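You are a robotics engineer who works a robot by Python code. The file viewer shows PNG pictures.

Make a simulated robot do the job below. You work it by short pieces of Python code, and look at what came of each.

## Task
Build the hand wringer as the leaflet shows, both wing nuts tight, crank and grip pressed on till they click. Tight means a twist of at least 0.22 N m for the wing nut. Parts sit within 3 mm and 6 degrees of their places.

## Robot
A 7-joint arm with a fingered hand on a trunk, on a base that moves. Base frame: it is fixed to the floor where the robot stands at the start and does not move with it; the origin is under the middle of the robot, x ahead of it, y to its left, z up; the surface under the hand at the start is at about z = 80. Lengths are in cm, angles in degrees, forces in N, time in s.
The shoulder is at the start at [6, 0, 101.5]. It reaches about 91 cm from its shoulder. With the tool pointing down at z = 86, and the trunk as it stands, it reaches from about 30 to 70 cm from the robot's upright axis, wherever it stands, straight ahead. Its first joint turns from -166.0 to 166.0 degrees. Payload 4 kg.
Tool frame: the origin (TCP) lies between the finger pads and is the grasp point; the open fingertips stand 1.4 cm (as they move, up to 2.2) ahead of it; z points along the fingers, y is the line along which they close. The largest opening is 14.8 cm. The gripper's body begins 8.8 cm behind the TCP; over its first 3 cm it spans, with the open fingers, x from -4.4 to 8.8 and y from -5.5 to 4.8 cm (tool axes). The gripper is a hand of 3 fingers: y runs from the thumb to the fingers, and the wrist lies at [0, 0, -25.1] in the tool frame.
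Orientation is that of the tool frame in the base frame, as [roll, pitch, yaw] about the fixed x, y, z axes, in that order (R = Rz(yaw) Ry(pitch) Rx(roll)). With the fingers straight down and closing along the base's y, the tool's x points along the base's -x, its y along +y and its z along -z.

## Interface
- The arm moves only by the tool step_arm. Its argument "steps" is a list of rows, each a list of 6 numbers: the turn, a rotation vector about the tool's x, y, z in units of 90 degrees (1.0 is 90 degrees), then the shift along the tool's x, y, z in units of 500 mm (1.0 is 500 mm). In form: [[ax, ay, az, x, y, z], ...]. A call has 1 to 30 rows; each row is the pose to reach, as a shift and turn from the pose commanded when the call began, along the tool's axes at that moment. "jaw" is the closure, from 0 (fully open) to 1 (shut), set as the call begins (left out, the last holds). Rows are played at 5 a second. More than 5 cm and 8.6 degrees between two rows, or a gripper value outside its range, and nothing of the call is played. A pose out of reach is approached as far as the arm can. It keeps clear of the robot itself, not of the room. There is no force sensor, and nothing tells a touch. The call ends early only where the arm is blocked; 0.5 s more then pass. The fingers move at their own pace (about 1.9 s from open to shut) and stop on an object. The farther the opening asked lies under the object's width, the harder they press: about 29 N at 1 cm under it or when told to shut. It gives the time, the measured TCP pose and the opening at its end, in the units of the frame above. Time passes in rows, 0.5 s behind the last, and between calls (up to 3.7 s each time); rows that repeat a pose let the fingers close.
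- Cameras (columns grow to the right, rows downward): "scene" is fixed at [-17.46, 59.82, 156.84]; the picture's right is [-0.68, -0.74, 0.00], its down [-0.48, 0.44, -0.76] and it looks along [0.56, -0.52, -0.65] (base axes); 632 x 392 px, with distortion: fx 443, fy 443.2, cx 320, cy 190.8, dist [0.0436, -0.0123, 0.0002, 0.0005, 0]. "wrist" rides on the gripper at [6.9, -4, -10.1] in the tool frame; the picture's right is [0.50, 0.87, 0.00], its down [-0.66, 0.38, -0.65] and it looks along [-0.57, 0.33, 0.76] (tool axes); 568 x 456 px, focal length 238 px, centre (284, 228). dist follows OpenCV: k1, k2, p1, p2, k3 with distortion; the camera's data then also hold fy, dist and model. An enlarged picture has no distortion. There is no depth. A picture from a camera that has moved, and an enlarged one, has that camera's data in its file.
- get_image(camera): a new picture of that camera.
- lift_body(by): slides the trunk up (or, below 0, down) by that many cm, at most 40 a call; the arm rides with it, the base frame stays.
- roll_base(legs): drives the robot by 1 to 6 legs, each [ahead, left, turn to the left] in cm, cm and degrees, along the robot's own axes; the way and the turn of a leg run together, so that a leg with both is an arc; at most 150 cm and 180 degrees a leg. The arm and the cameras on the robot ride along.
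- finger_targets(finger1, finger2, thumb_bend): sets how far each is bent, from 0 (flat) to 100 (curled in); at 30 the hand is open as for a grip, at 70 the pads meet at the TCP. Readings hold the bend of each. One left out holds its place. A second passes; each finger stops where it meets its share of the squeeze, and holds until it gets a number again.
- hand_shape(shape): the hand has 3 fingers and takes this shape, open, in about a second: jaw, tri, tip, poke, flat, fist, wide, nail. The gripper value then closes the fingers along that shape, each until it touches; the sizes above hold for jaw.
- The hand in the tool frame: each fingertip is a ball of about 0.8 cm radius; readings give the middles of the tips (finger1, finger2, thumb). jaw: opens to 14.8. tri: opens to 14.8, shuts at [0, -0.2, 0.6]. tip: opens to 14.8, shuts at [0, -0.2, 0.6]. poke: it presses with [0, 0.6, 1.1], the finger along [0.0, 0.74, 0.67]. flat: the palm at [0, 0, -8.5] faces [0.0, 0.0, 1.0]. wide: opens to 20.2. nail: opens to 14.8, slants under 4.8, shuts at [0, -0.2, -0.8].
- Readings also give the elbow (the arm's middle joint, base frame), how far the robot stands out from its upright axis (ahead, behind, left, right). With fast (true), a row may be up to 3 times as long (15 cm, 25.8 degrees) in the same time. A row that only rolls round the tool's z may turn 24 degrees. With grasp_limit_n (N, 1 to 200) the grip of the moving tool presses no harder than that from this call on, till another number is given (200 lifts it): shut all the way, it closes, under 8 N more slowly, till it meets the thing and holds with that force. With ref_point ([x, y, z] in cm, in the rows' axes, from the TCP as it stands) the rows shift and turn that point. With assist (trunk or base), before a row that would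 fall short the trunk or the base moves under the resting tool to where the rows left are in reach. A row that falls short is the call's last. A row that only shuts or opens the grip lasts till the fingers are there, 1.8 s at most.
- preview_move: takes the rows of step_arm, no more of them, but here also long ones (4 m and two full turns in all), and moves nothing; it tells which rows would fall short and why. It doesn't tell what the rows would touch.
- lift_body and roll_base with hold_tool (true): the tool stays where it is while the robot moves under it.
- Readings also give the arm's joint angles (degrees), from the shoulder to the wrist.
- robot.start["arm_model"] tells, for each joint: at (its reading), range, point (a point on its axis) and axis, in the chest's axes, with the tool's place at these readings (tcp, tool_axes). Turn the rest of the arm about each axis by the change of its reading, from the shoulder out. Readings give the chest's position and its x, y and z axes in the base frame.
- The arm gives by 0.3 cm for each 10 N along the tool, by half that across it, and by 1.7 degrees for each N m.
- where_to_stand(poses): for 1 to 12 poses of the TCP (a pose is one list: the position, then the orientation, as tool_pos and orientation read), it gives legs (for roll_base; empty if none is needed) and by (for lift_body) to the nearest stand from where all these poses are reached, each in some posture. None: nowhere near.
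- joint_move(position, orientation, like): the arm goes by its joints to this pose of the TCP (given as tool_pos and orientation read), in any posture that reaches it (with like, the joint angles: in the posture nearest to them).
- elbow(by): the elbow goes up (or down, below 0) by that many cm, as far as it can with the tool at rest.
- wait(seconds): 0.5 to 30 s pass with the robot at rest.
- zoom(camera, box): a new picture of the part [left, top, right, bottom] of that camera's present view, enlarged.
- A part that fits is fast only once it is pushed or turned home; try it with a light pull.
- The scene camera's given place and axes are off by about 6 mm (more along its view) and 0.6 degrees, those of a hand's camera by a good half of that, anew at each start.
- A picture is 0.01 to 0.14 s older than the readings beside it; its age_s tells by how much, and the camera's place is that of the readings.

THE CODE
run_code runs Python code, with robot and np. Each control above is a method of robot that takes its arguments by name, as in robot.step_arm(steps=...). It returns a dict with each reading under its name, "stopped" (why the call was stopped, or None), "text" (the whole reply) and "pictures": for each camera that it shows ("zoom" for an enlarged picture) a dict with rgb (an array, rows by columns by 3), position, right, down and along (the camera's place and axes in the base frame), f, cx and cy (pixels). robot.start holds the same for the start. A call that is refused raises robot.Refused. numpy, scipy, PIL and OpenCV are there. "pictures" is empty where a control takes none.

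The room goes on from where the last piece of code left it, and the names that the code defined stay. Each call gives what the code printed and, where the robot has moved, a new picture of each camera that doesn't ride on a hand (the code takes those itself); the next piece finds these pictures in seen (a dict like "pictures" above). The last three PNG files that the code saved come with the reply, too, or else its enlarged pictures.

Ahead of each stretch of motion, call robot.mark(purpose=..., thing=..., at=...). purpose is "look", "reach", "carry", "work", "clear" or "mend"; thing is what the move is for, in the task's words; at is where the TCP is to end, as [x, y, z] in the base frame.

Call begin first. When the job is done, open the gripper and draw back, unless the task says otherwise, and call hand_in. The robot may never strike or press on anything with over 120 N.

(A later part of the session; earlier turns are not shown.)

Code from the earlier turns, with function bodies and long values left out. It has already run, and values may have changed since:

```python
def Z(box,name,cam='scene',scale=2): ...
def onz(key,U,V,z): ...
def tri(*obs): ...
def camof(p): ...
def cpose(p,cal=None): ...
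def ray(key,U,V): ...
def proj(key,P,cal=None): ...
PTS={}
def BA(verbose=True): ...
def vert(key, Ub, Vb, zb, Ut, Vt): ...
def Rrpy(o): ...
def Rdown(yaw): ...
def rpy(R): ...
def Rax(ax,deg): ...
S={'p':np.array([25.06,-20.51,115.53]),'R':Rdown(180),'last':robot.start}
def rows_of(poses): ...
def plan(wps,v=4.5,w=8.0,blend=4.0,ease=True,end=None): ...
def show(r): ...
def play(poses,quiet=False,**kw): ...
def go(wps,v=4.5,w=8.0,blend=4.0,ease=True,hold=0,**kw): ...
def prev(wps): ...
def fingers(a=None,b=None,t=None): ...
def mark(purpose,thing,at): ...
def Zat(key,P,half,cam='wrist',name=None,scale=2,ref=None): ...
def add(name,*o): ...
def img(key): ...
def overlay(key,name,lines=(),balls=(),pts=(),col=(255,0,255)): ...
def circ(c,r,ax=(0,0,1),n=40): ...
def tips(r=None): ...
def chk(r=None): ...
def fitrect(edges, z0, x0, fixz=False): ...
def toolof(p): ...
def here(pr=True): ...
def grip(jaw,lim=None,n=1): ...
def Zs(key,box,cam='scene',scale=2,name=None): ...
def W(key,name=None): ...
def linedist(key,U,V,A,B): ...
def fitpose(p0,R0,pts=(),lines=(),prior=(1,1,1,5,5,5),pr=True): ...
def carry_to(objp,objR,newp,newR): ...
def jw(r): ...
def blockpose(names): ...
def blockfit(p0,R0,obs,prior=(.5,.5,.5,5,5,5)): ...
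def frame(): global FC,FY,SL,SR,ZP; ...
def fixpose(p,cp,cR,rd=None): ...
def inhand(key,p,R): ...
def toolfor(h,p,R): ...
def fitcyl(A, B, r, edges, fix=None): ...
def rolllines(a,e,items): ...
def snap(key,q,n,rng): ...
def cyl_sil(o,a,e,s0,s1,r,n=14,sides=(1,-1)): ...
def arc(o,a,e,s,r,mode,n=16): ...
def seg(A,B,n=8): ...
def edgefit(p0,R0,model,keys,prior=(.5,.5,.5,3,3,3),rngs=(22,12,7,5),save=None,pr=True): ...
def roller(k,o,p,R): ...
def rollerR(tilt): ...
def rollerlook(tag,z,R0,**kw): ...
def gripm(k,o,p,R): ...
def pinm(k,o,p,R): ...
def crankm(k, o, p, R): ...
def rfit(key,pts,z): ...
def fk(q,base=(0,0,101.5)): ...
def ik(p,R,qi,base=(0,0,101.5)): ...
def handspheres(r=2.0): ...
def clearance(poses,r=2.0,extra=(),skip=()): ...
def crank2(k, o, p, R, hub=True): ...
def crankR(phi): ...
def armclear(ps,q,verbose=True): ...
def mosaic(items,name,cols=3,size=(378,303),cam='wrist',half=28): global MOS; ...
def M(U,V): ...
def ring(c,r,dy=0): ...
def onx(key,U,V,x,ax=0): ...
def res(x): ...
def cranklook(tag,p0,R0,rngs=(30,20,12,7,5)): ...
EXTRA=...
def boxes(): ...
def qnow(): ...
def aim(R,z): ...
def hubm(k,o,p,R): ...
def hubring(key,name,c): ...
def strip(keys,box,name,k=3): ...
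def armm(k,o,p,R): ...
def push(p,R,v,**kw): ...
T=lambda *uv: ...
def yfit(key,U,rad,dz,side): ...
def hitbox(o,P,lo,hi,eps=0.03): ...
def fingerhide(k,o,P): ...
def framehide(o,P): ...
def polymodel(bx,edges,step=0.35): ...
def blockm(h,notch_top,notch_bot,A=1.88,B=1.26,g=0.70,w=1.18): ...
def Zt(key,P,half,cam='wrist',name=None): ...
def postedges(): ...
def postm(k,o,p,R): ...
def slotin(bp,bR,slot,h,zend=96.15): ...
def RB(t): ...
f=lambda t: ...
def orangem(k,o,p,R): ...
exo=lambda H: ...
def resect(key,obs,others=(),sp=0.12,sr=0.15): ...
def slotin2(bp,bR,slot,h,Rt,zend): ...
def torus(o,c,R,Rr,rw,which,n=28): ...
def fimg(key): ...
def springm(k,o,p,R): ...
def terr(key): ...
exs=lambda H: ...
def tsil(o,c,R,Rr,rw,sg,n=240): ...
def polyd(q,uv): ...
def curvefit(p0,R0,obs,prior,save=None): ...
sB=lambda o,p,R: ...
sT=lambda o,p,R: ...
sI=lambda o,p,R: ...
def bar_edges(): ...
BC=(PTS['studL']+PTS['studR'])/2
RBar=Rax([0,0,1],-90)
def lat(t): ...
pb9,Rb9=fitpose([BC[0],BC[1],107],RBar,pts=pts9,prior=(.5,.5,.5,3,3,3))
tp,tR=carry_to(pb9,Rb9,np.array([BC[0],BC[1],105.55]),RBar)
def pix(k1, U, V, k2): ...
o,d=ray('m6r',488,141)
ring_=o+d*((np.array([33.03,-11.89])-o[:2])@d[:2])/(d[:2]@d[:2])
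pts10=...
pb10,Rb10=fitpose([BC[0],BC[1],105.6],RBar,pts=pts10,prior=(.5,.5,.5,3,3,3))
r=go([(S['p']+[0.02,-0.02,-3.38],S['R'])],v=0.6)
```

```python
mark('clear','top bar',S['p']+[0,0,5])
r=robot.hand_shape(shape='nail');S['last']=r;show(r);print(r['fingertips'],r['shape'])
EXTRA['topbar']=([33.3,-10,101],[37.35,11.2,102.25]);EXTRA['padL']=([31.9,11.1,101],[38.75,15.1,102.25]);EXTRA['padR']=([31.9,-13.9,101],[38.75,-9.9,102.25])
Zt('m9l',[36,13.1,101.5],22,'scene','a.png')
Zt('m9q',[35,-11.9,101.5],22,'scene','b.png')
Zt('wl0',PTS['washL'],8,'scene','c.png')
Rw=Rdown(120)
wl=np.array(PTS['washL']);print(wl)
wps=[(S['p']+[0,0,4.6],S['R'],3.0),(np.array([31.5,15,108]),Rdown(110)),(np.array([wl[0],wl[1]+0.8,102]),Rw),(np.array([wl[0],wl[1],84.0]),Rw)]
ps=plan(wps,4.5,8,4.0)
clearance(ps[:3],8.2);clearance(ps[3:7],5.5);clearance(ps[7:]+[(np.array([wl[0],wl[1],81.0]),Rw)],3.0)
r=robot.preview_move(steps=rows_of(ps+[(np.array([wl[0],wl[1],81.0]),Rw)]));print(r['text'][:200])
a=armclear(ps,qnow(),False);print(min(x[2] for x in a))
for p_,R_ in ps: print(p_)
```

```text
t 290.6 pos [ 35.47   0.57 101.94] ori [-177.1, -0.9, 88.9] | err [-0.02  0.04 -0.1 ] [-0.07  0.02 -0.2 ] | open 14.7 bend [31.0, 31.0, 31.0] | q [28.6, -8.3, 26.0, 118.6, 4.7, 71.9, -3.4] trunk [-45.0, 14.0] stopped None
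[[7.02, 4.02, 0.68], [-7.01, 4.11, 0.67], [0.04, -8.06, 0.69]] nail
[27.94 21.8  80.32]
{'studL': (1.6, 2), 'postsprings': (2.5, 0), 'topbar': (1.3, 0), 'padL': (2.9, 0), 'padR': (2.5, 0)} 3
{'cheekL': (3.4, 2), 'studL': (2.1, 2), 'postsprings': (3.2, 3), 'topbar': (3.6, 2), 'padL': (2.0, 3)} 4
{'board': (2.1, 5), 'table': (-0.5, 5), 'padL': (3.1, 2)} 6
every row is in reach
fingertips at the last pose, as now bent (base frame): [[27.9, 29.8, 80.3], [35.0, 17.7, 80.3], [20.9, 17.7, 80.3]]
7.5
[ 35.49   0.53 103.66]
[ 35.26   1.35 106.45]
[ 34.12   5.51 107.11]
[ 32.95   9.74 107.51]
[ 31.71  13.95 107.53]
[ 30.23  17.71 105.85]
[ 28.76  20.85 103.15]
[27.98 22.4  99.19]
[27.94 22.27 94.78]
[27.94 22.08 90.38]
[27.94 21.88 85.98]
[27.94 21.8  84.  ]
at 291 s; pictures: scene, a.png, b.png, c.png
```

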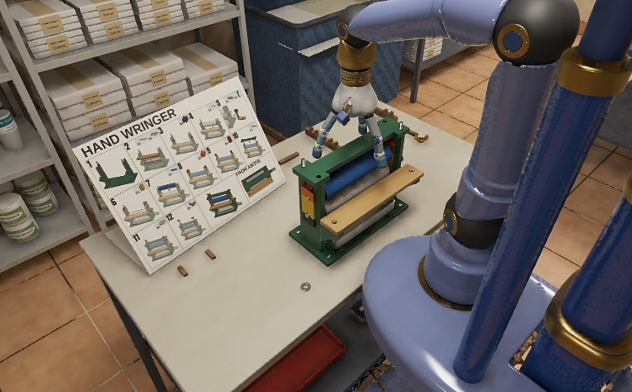

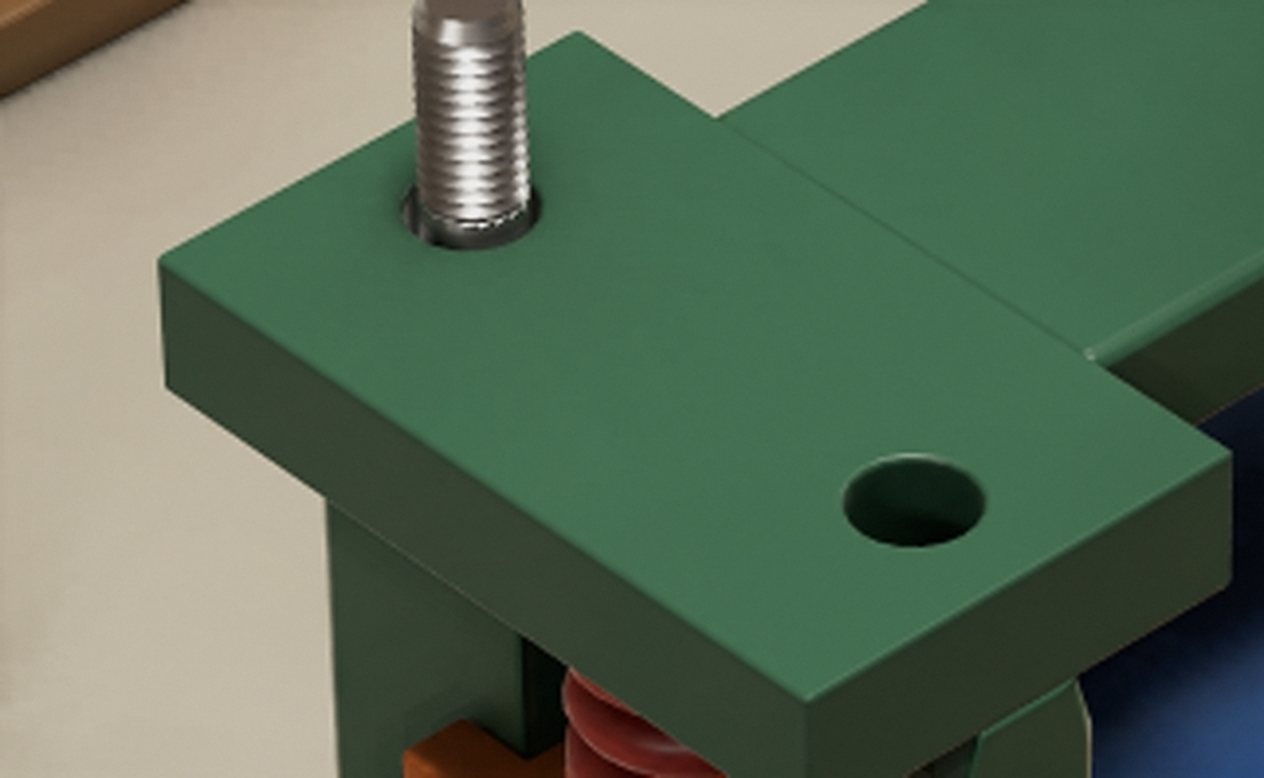

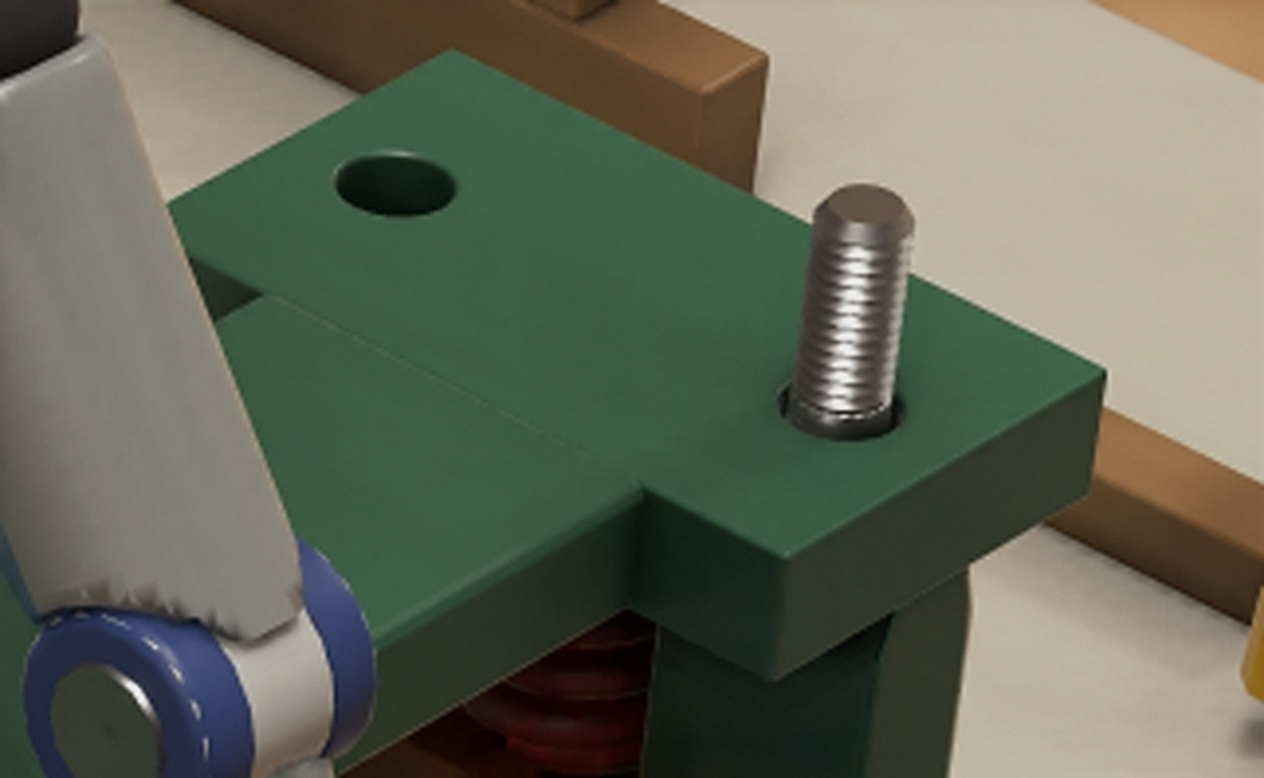

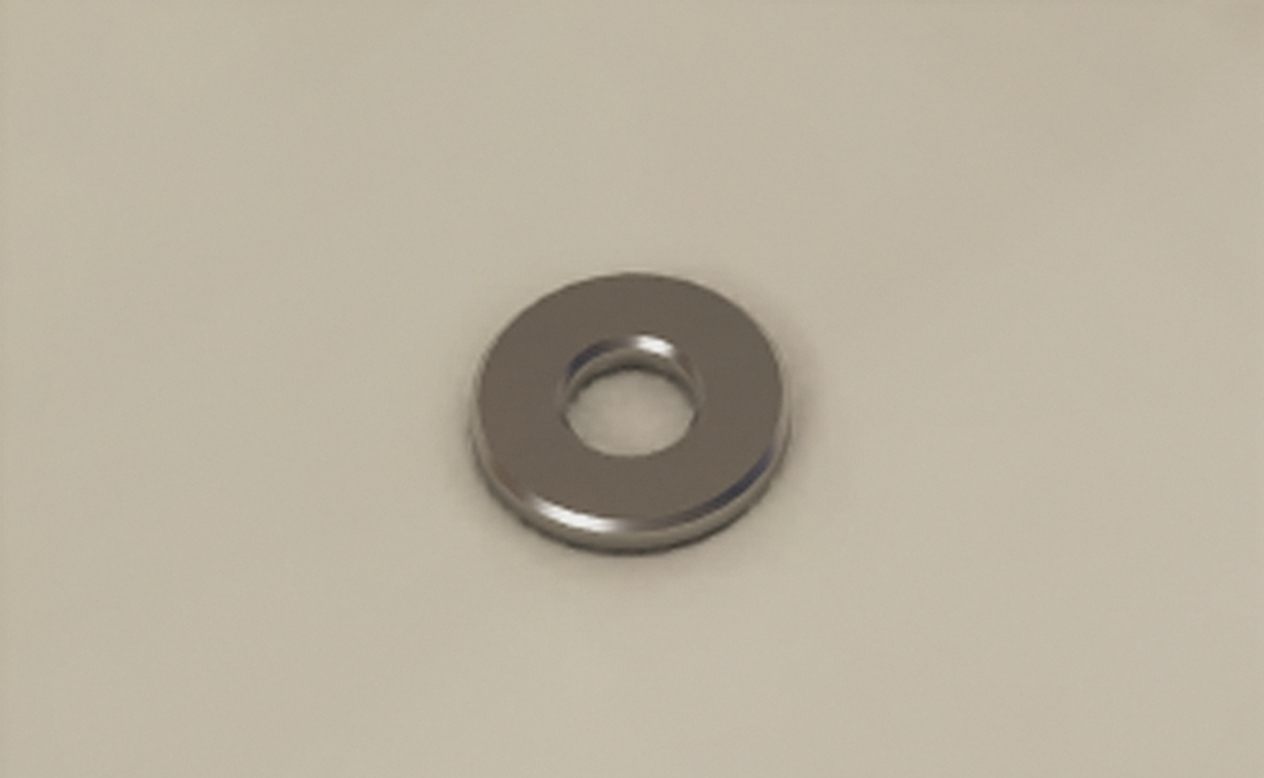

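```python
a=onz('wl0',472,408,80.2);b=onz('wl0',791,400,80.2);print('OD',np.linalg.norm(a-b),(a+b)/2)
a=onz('wl0',564,402,80.2);b=onz('wl0',699,398,80.2);print('ID',np.linalg.norm(a-b),(a+b)/2)
mark('reach','washer',[wl[0],wl[1],80.6])
wps=[(S['p']+[0,0,5.4],S['R'],4.0),(np.array([31.5,15,108.3]),Rdown(110)),(np.array([wl[0],wl[1]+0.8,102]),Rw),(np.array([wl[0],wl[1],83.5]),Rw)]
r=go(wps,4.5,8,4.0,jaw=1-3.1/14.8,grasp_limit_n=5);print(r['fingertips'],lat(r['fingertips']))
W('w1','a.png')
Zt('w1z',[wl[0],wl[1],82],70,'wrist','b.png')
Zt('w1s',[wl[0],wl[1],82.5],22,'scene','c.png')
```

```text
OD 2.176496613268543 [27.96 21.78 80.2 ]
ID 0.9213713144850163 [27.98 21.76 80.2 ]
t 293.5 pos [27.93 21.77 83.62] ori [-180.0, -0.1, 120.0] | err [-0.01 -0.03  0.12] [0.09 0.05 0.  ] | open 3.13 bend [67.0, 67.0, 55.0] | q [2.4, 17.7, 51.6, 135.5, -24.0, 35.7, 37.8] trunk [-45.0, 14.0] stopped None
[[1.97, 1.18, -0.76], [-1.98, 1.16, -0.82], [0.03, -2.35, -0.82]] [(2.3, 0.04, -0.76), (2.29, -0.01, -0.82), (2.35, 0.03, -0.82)]
at 293 s; pictures: scene, a.png, b.png, c.png
```

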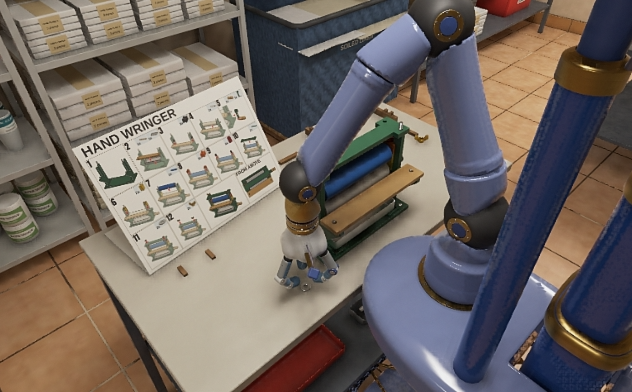

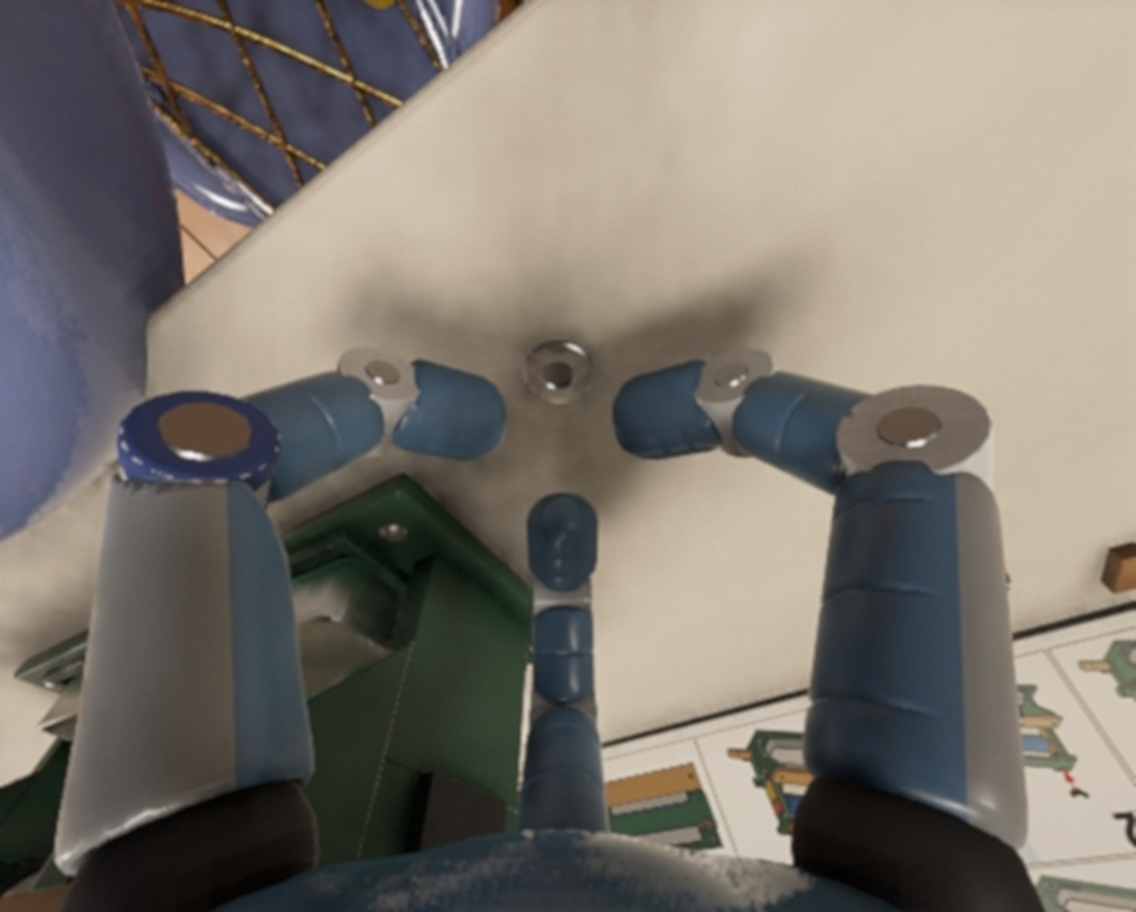

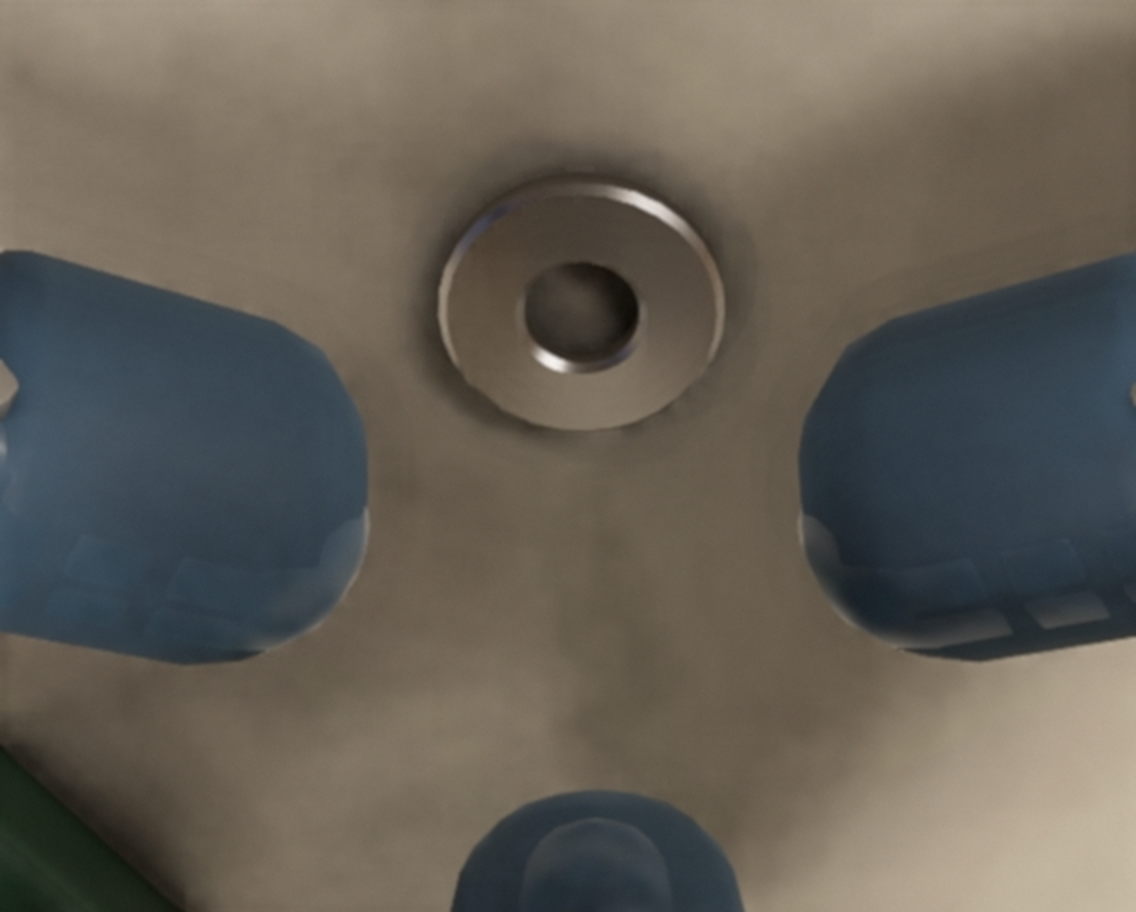

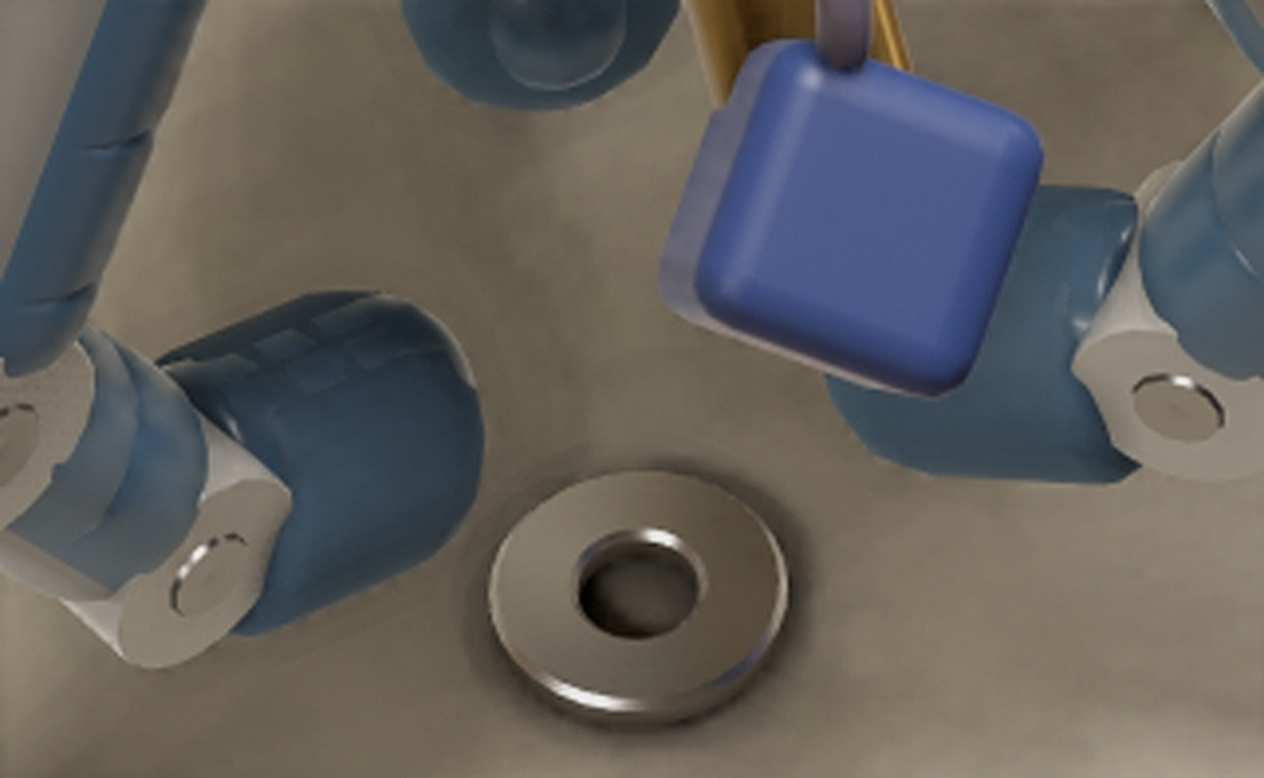

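```python
c1=onz('w1z',582,313,80.28);c2=onz('w1s',639,583,80.28);print(c1,c2,tri(('w1z',582,313),('w1s',639,583)),terr('w1z'))
c=(c1+c2)/2
r=go([(np.array([c[0],c[1],81.0]),Rw),(np.array([c[0],c[1],80.15]),Rw,0.4)],v=1.5,blend=0.3);print(lat(r['fingertips']))
Zt('w2z',[wl[0],wl[1],80.5],60,'wrist','a.png')
Zt('w2s',[wl[0],wl[1],80.5],18,'scene','b.png')
```

```text
[27.87 21.77 80.28] [27.97 21.77 80.28] (array([27.84, 21.83, 80.42]), [0.03979241079417732, 0.039792410794188215]) [0.01 0.05 0.02]
t 294.7 pos [27.94 21.65 80.11] ori [179.9, 0.0, 120.0] | err [ 0.02 -0.12 -0.04] [ 0.05 -0.09  0.  ] | open 3.13 bend [67.0, 67.0, 55.0] | q [-4.7, 22.8, 44.2, 136.9, -32.4, 30.2, 45.3] trunk [-45.0, 14.0] stopped None
[(2.3, 0.04, -0.76), (2.29, -0.01, -0.82), (2.35, 0.03, -0.82)]
at 295 s; pictures: scene, a.png, b.png
```

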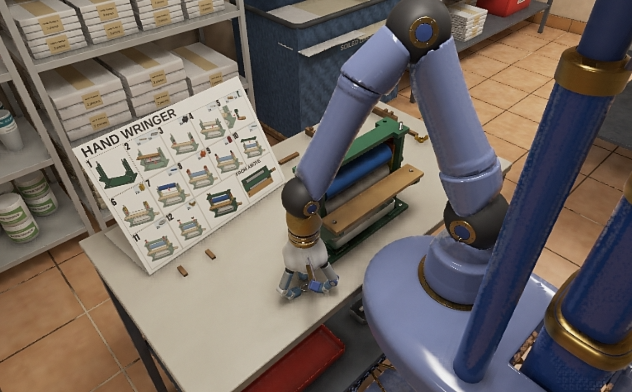

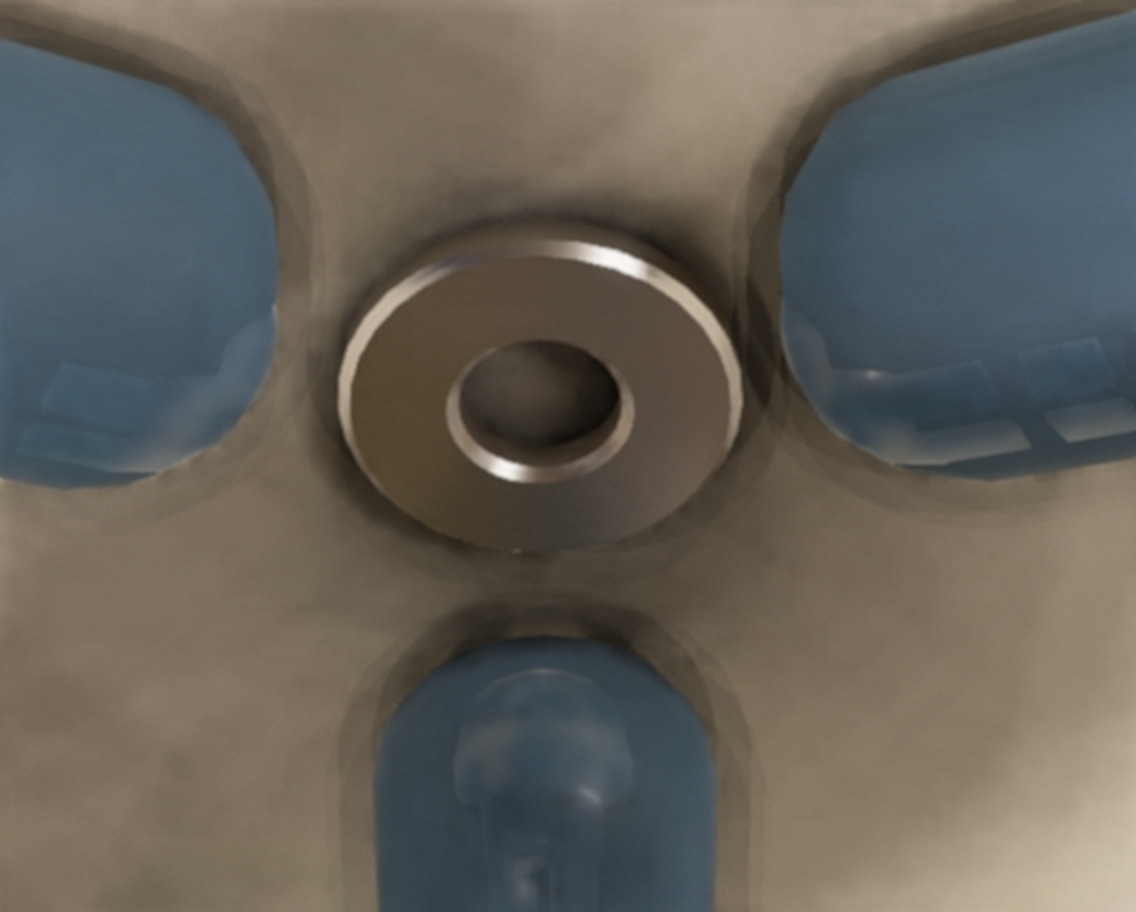

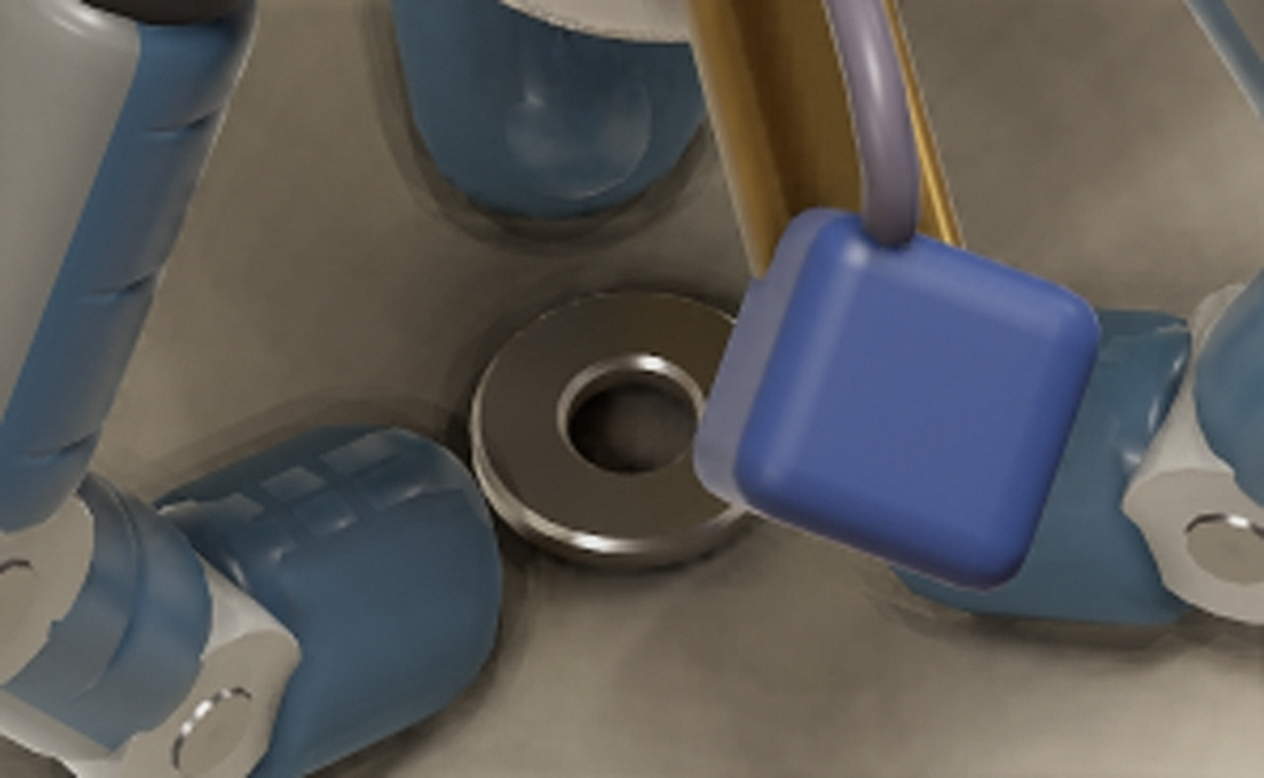

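```python
r=go([(np.array([c[0]-0.02,c[1]+0.05,79.85]),Rw)],v=0.4);print(lat(r['fingertips']))
ez=r['tool_pos'][2]-79.85
if ez>0.08 or np.mean([t[2] for t in r['fingertips']])<-0.86:
    r=grip(1.0,5);print(lat(S['last']['fingertips']))
Zt('w3z',[wl[0],wl[1],80.5],60,'wrist','a.png')
Zt('w3s',[wl[0],wl[1],80.5],18,'scene','b.png')
```

```text
t 295.2 pos [28.   21.86 79.85] ori [-180.0, 0.0, 120.0] | err [0.1  0.04 0.  ] [-0.  0.  0.] | open 3.16 bend [67.0, 67.0, 55.0] | q [-5.3, 23.1, 43.7, 136.9, -32.8, 30.0, 45.9] trunk [-45.0, 14.0] stopped None
[(2.38, -0.04, -0.94), (2.32, -0.15, -0.82), (2.33, 0.03, -0.76)]
at 295 s; pictures: scene, a.png, b.png
```

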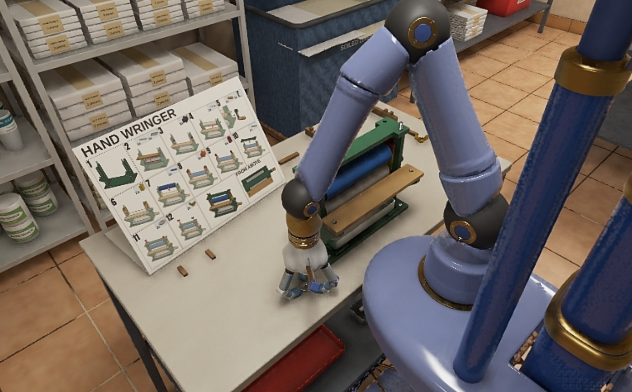

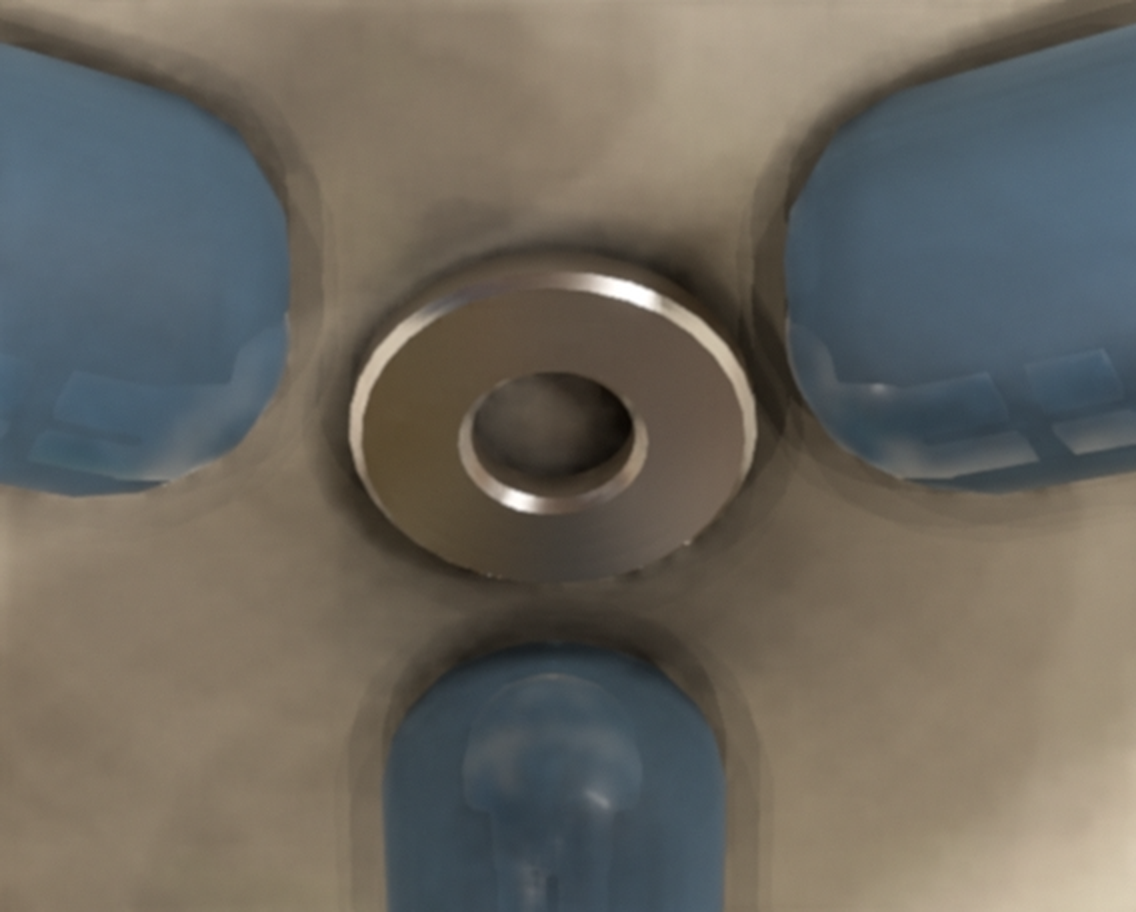

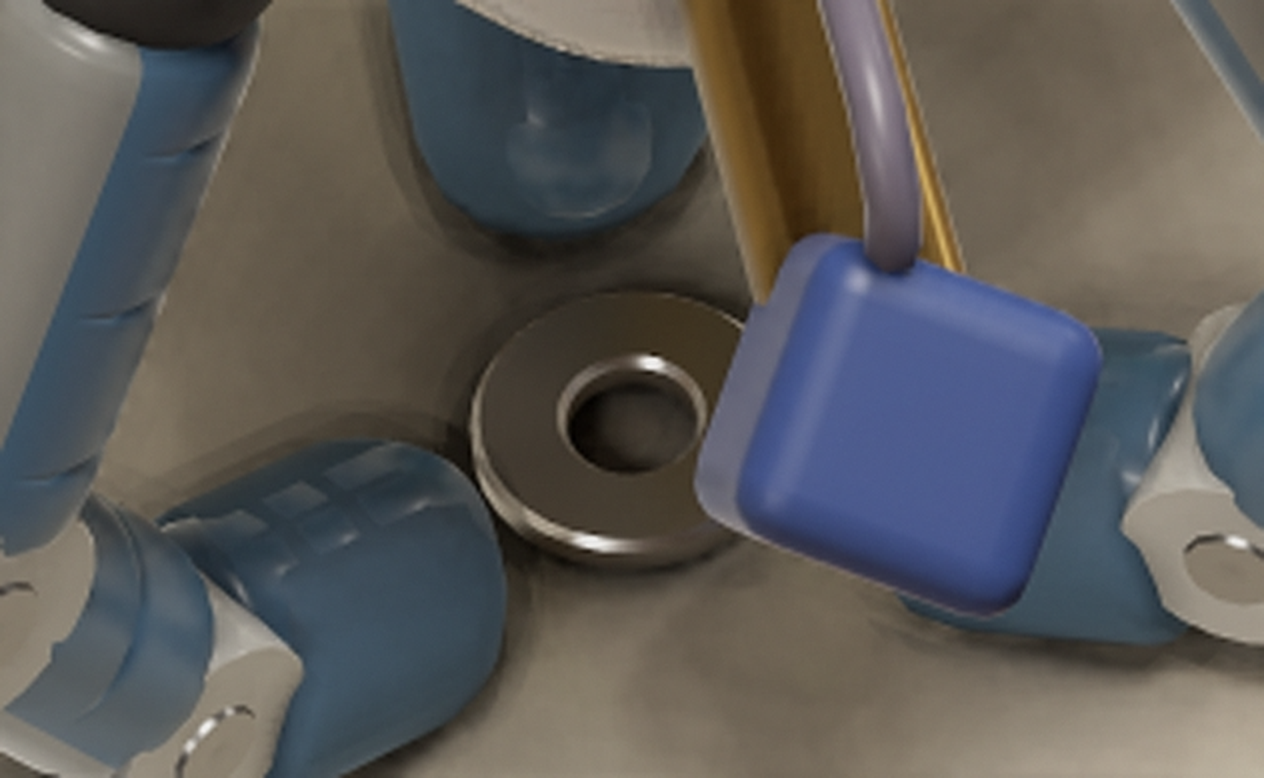

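```python
r=go([(S['p']+[-0.03,0,-0.12],Rw)],v=0.4);print(lat(r['fingertips']))
r=grip(1.0,5);print(lat(r['fingertips']))
Zt('w3z',[wl[0],wl[1],80.5],60,'wrist','a.png')
Zt('w3s',[wl[0],wl[1],80.5],18,'scene','b.png')
```

```text
t 295.6 pos [28.   21.86 79.84] ori [179.9, 0.0, 120.0] | err [0.13 0.04 0.11] [ 0.05 -0.09  0.  ] | open 3.16 bend [67.0, 67.0, 55.0] | q [-5.4, 23.1, 43.7, 136.9, -32.8, 30.0, 45.9] trunk [-45.0, 14.0] stopped None
[(2.38, -0.04, -0.94), (2.32, -0.15, -0.82), (2.34, -0.05, -0.9)]
t 296.3 pos [27.99 21.88 79.81] ori [179.9, 0.0, 120.0] | err [0.12 0.06 0.08] [ 0.05 -0.09  0.  ] | open 2.03 bend [71.0, 71.0, 58.0] | q [-5.4, 23.2, 43.7, 136.9, -32.9, 30.0, 45.9] trunk [-45.0, 14.0] stopped None
tips [[1.44, 0.76, -0.91], [-1.36, 0.77, -0.93], [0.08, -1.72, -0.91]]
[(1.63, -0.06, -0.91), (1.56, 0.01, -0.93), (1.72, 0.08, -0.91)]
at 296 s; pictures: scene, a.png, b.png
```

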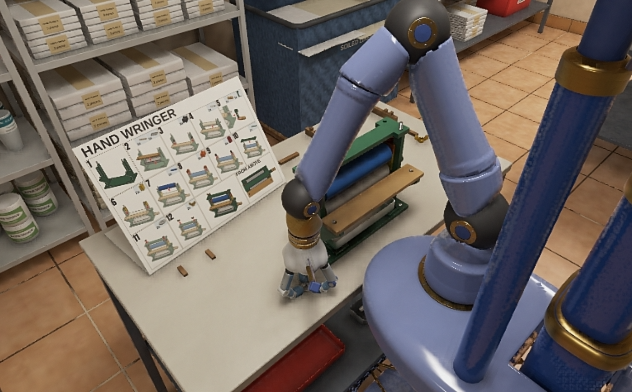

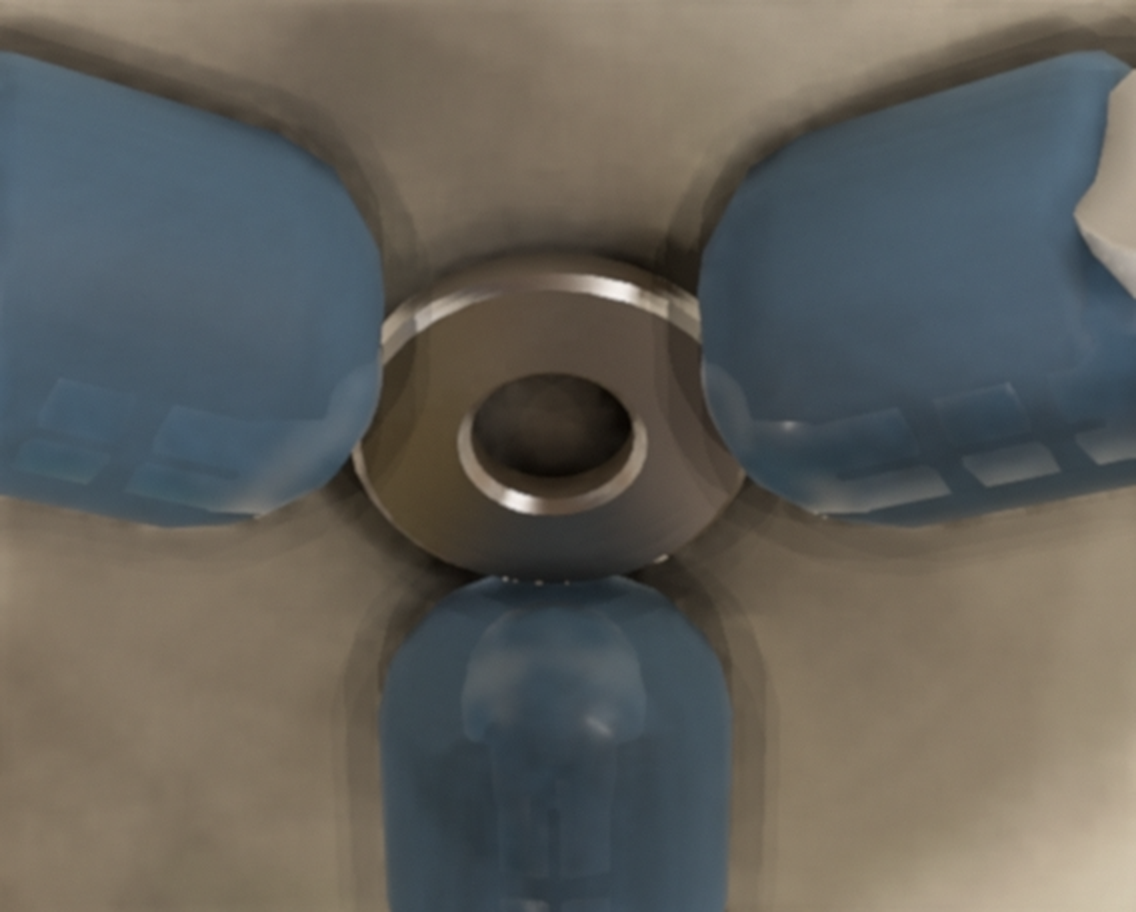

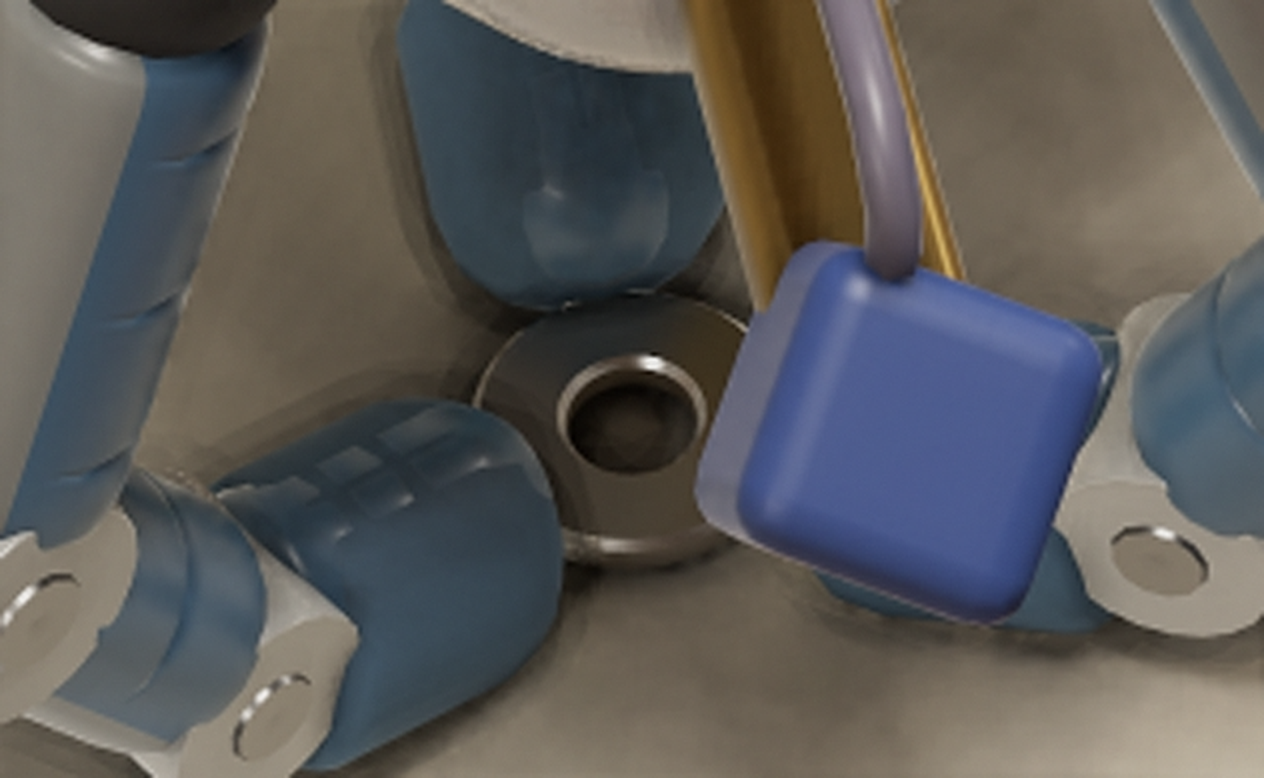

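```python
mark('carry','washer',[37.64,13.11,102.3])
r=go([(S['p']+[0,0,2.4],Rw)],v=0.8,ease=False);print(lat(r['fingertips']))
Zt('w4z',S['p']+[0,0,0.6],60,'wrist','a.png')
Zt('w4s',S['p']+[0,0,-0.3],18,'scene','b.png')
```

```text
t 297.5 pos [27.81 21.87 82.1 ] ori [179.9, 0.0, 120.0] | err [-0.06  0.05 -0.03] [ 0.05 -0.09  0.  ] | open 1.65 bend [71.0, 72.0, 58.0] | q [-1.0, 19.5, 48.3, 136.4, -27.1, 33.2, 40.8] trunk [-45.0, 14.0] stopped None
[(1.53, 0.04, -0.82), (1.44, 0.04, -0.86), (1.74, -0.02, -0.8)]
at 298 s; pictures: scene, a.png, b.png
```

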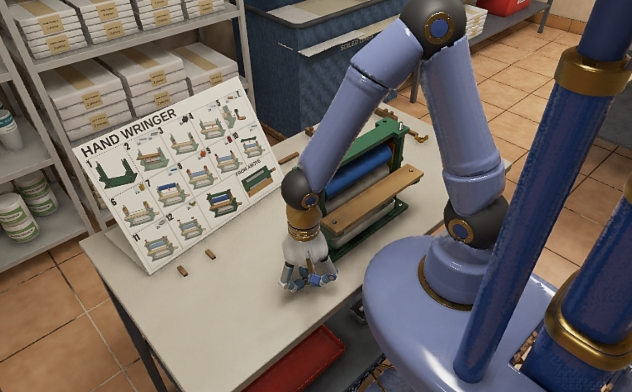

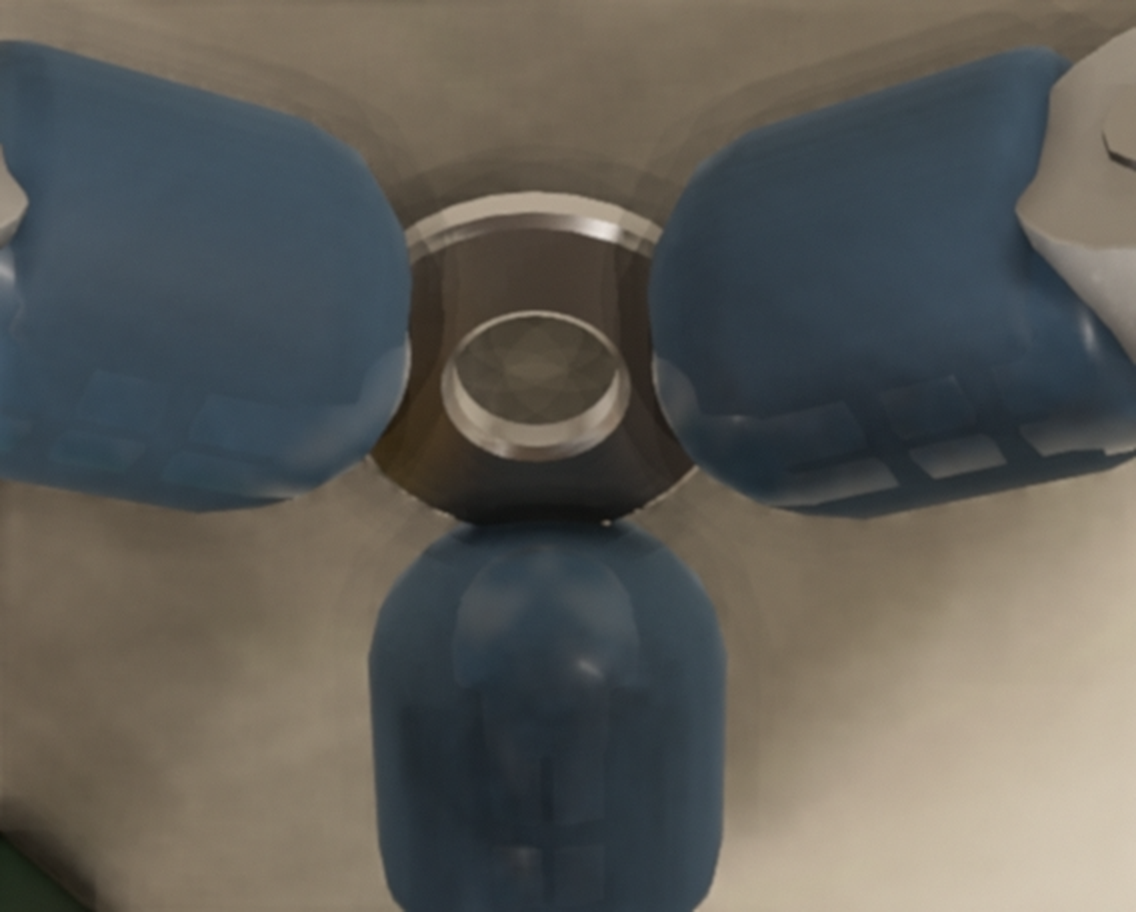

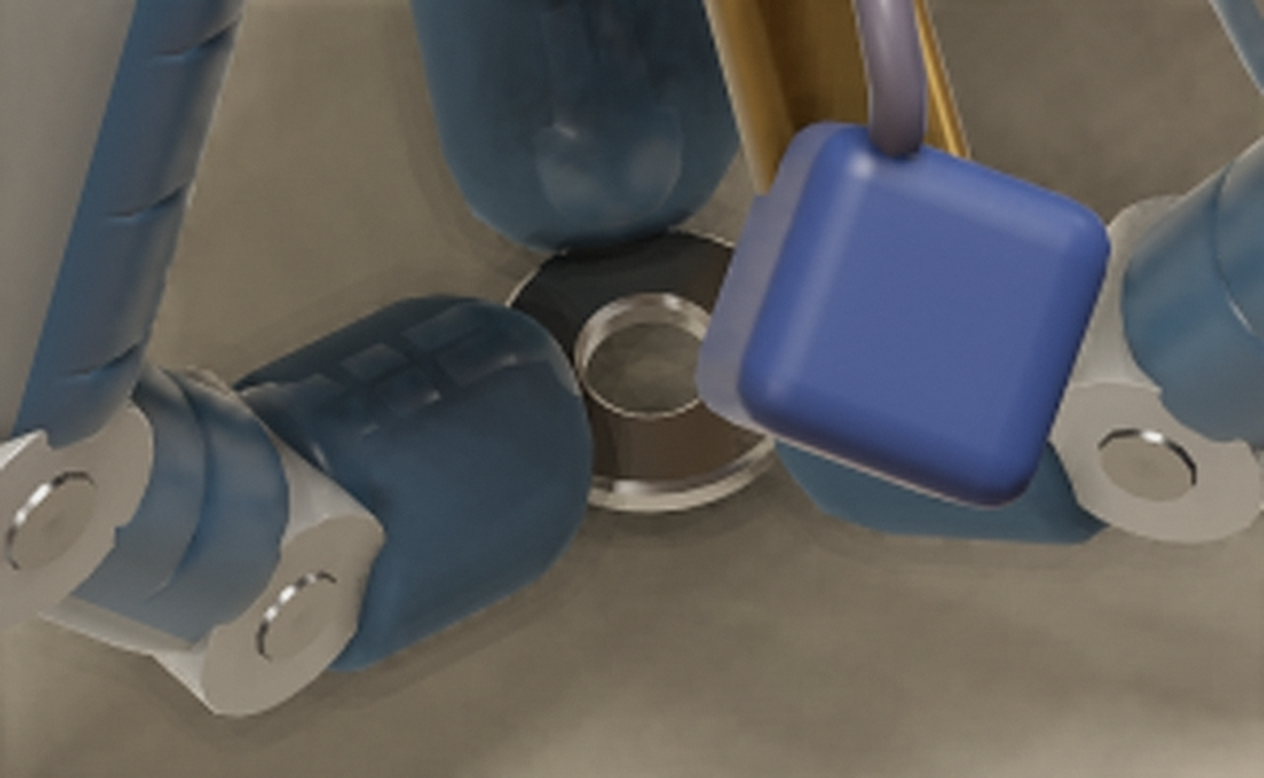

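```python
print(np.linalg.norm(onz('w3z',458,441,80.28)-onz('w3z',649,441,80.28)), onz('w3z',553,441,80.28), np.linalg.norm(onz('w2z',351,405,80.28)-onz('w2z',730,405,80.28)))
cR=lambda r,z=0:(lambda o,p,R:np.array([p+R@np.array([r*np.cos(t),r*np.sin(t),z]) for t in np.linspace(0,2*np.pi,90)]))
WH,WO=cR(0.51),cR(1.02)
p,R=curvefit(S['p']+[0,0,0.4],np.eye(3),[('w4z',WH,[(441,385),(631,385),(536,461),(536,309),(467,435),(605,437),(470,332),(602,332)]),('w4z',WO,[(536,229),(450,245),(620,245)]),('w4s',WH,[(574,355),(655,291),(650,419),(600,312),(600,402)]),('w4s',WO,[(670,481),(610,474),(730,464),(520,305),(680,233)])],(0.4,0.4,0.3,3,3,0.01),{'w4z':'a.png','w4s':'b.png'})
HW=inhand('w4z',p,R);print(HW[0],HW[1][:,2])
SLp=np.array(PTS['studL']);SRp=np.array(PTS['studR'])
tp=SLp+[0,0,1.3]-Rw@HW[0];print(tp)
wps=[(np.array([28.3,22.2,101.5]),Rw),(np.array([32.5,18.3,107.3]),Rw),(tp+[-0.5,0.5,1.5],Rw),(tp,Rw,1.5)]
ps=plan(wps,3.5,8,3.0)
clearance(ps,1.6)
r=robot.preview_move(steps=rows_of(ps));print(r['text'][:60])
a=armclear(ps,qnow(),False);print(min(x[2] for x in a))
```

```text
1.029947546974666 [27.93 21.81 80.28] 2.0831155267892574
pos [27.62 21.82 82.51] rpy [-1.06 -1.44  0.01] sd [0.08 0.05 0.12 1.59 1.41 0.01] res [ 0.1 -0.   0.3  0.2 -0.1  0.1 -0.2 -0.2 -0.1 -0.  -0.1  0.9  0.6  0.4 -0.   0.3  0.4 -0.7  0.4 -0.9 -0. ]
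[ 0.06 -0.16 -0.39] [ 0.03 -0.01 -1.  ]
[ 37.81  13.14 104.94]
{'cheekL': (2.4, 11), 'studL': (0.1, 11), 'board': (2.3, 0), 'table': (2.5, 0), 'postsprings': (2.5, 11), 'topbar': (1.5, 11), 'padL': (1.2, 11)} 12
every row is in reach
fingertips at the last pose, as now be
7.6
at 298 s; pictures: scene, a.png, b.png
```

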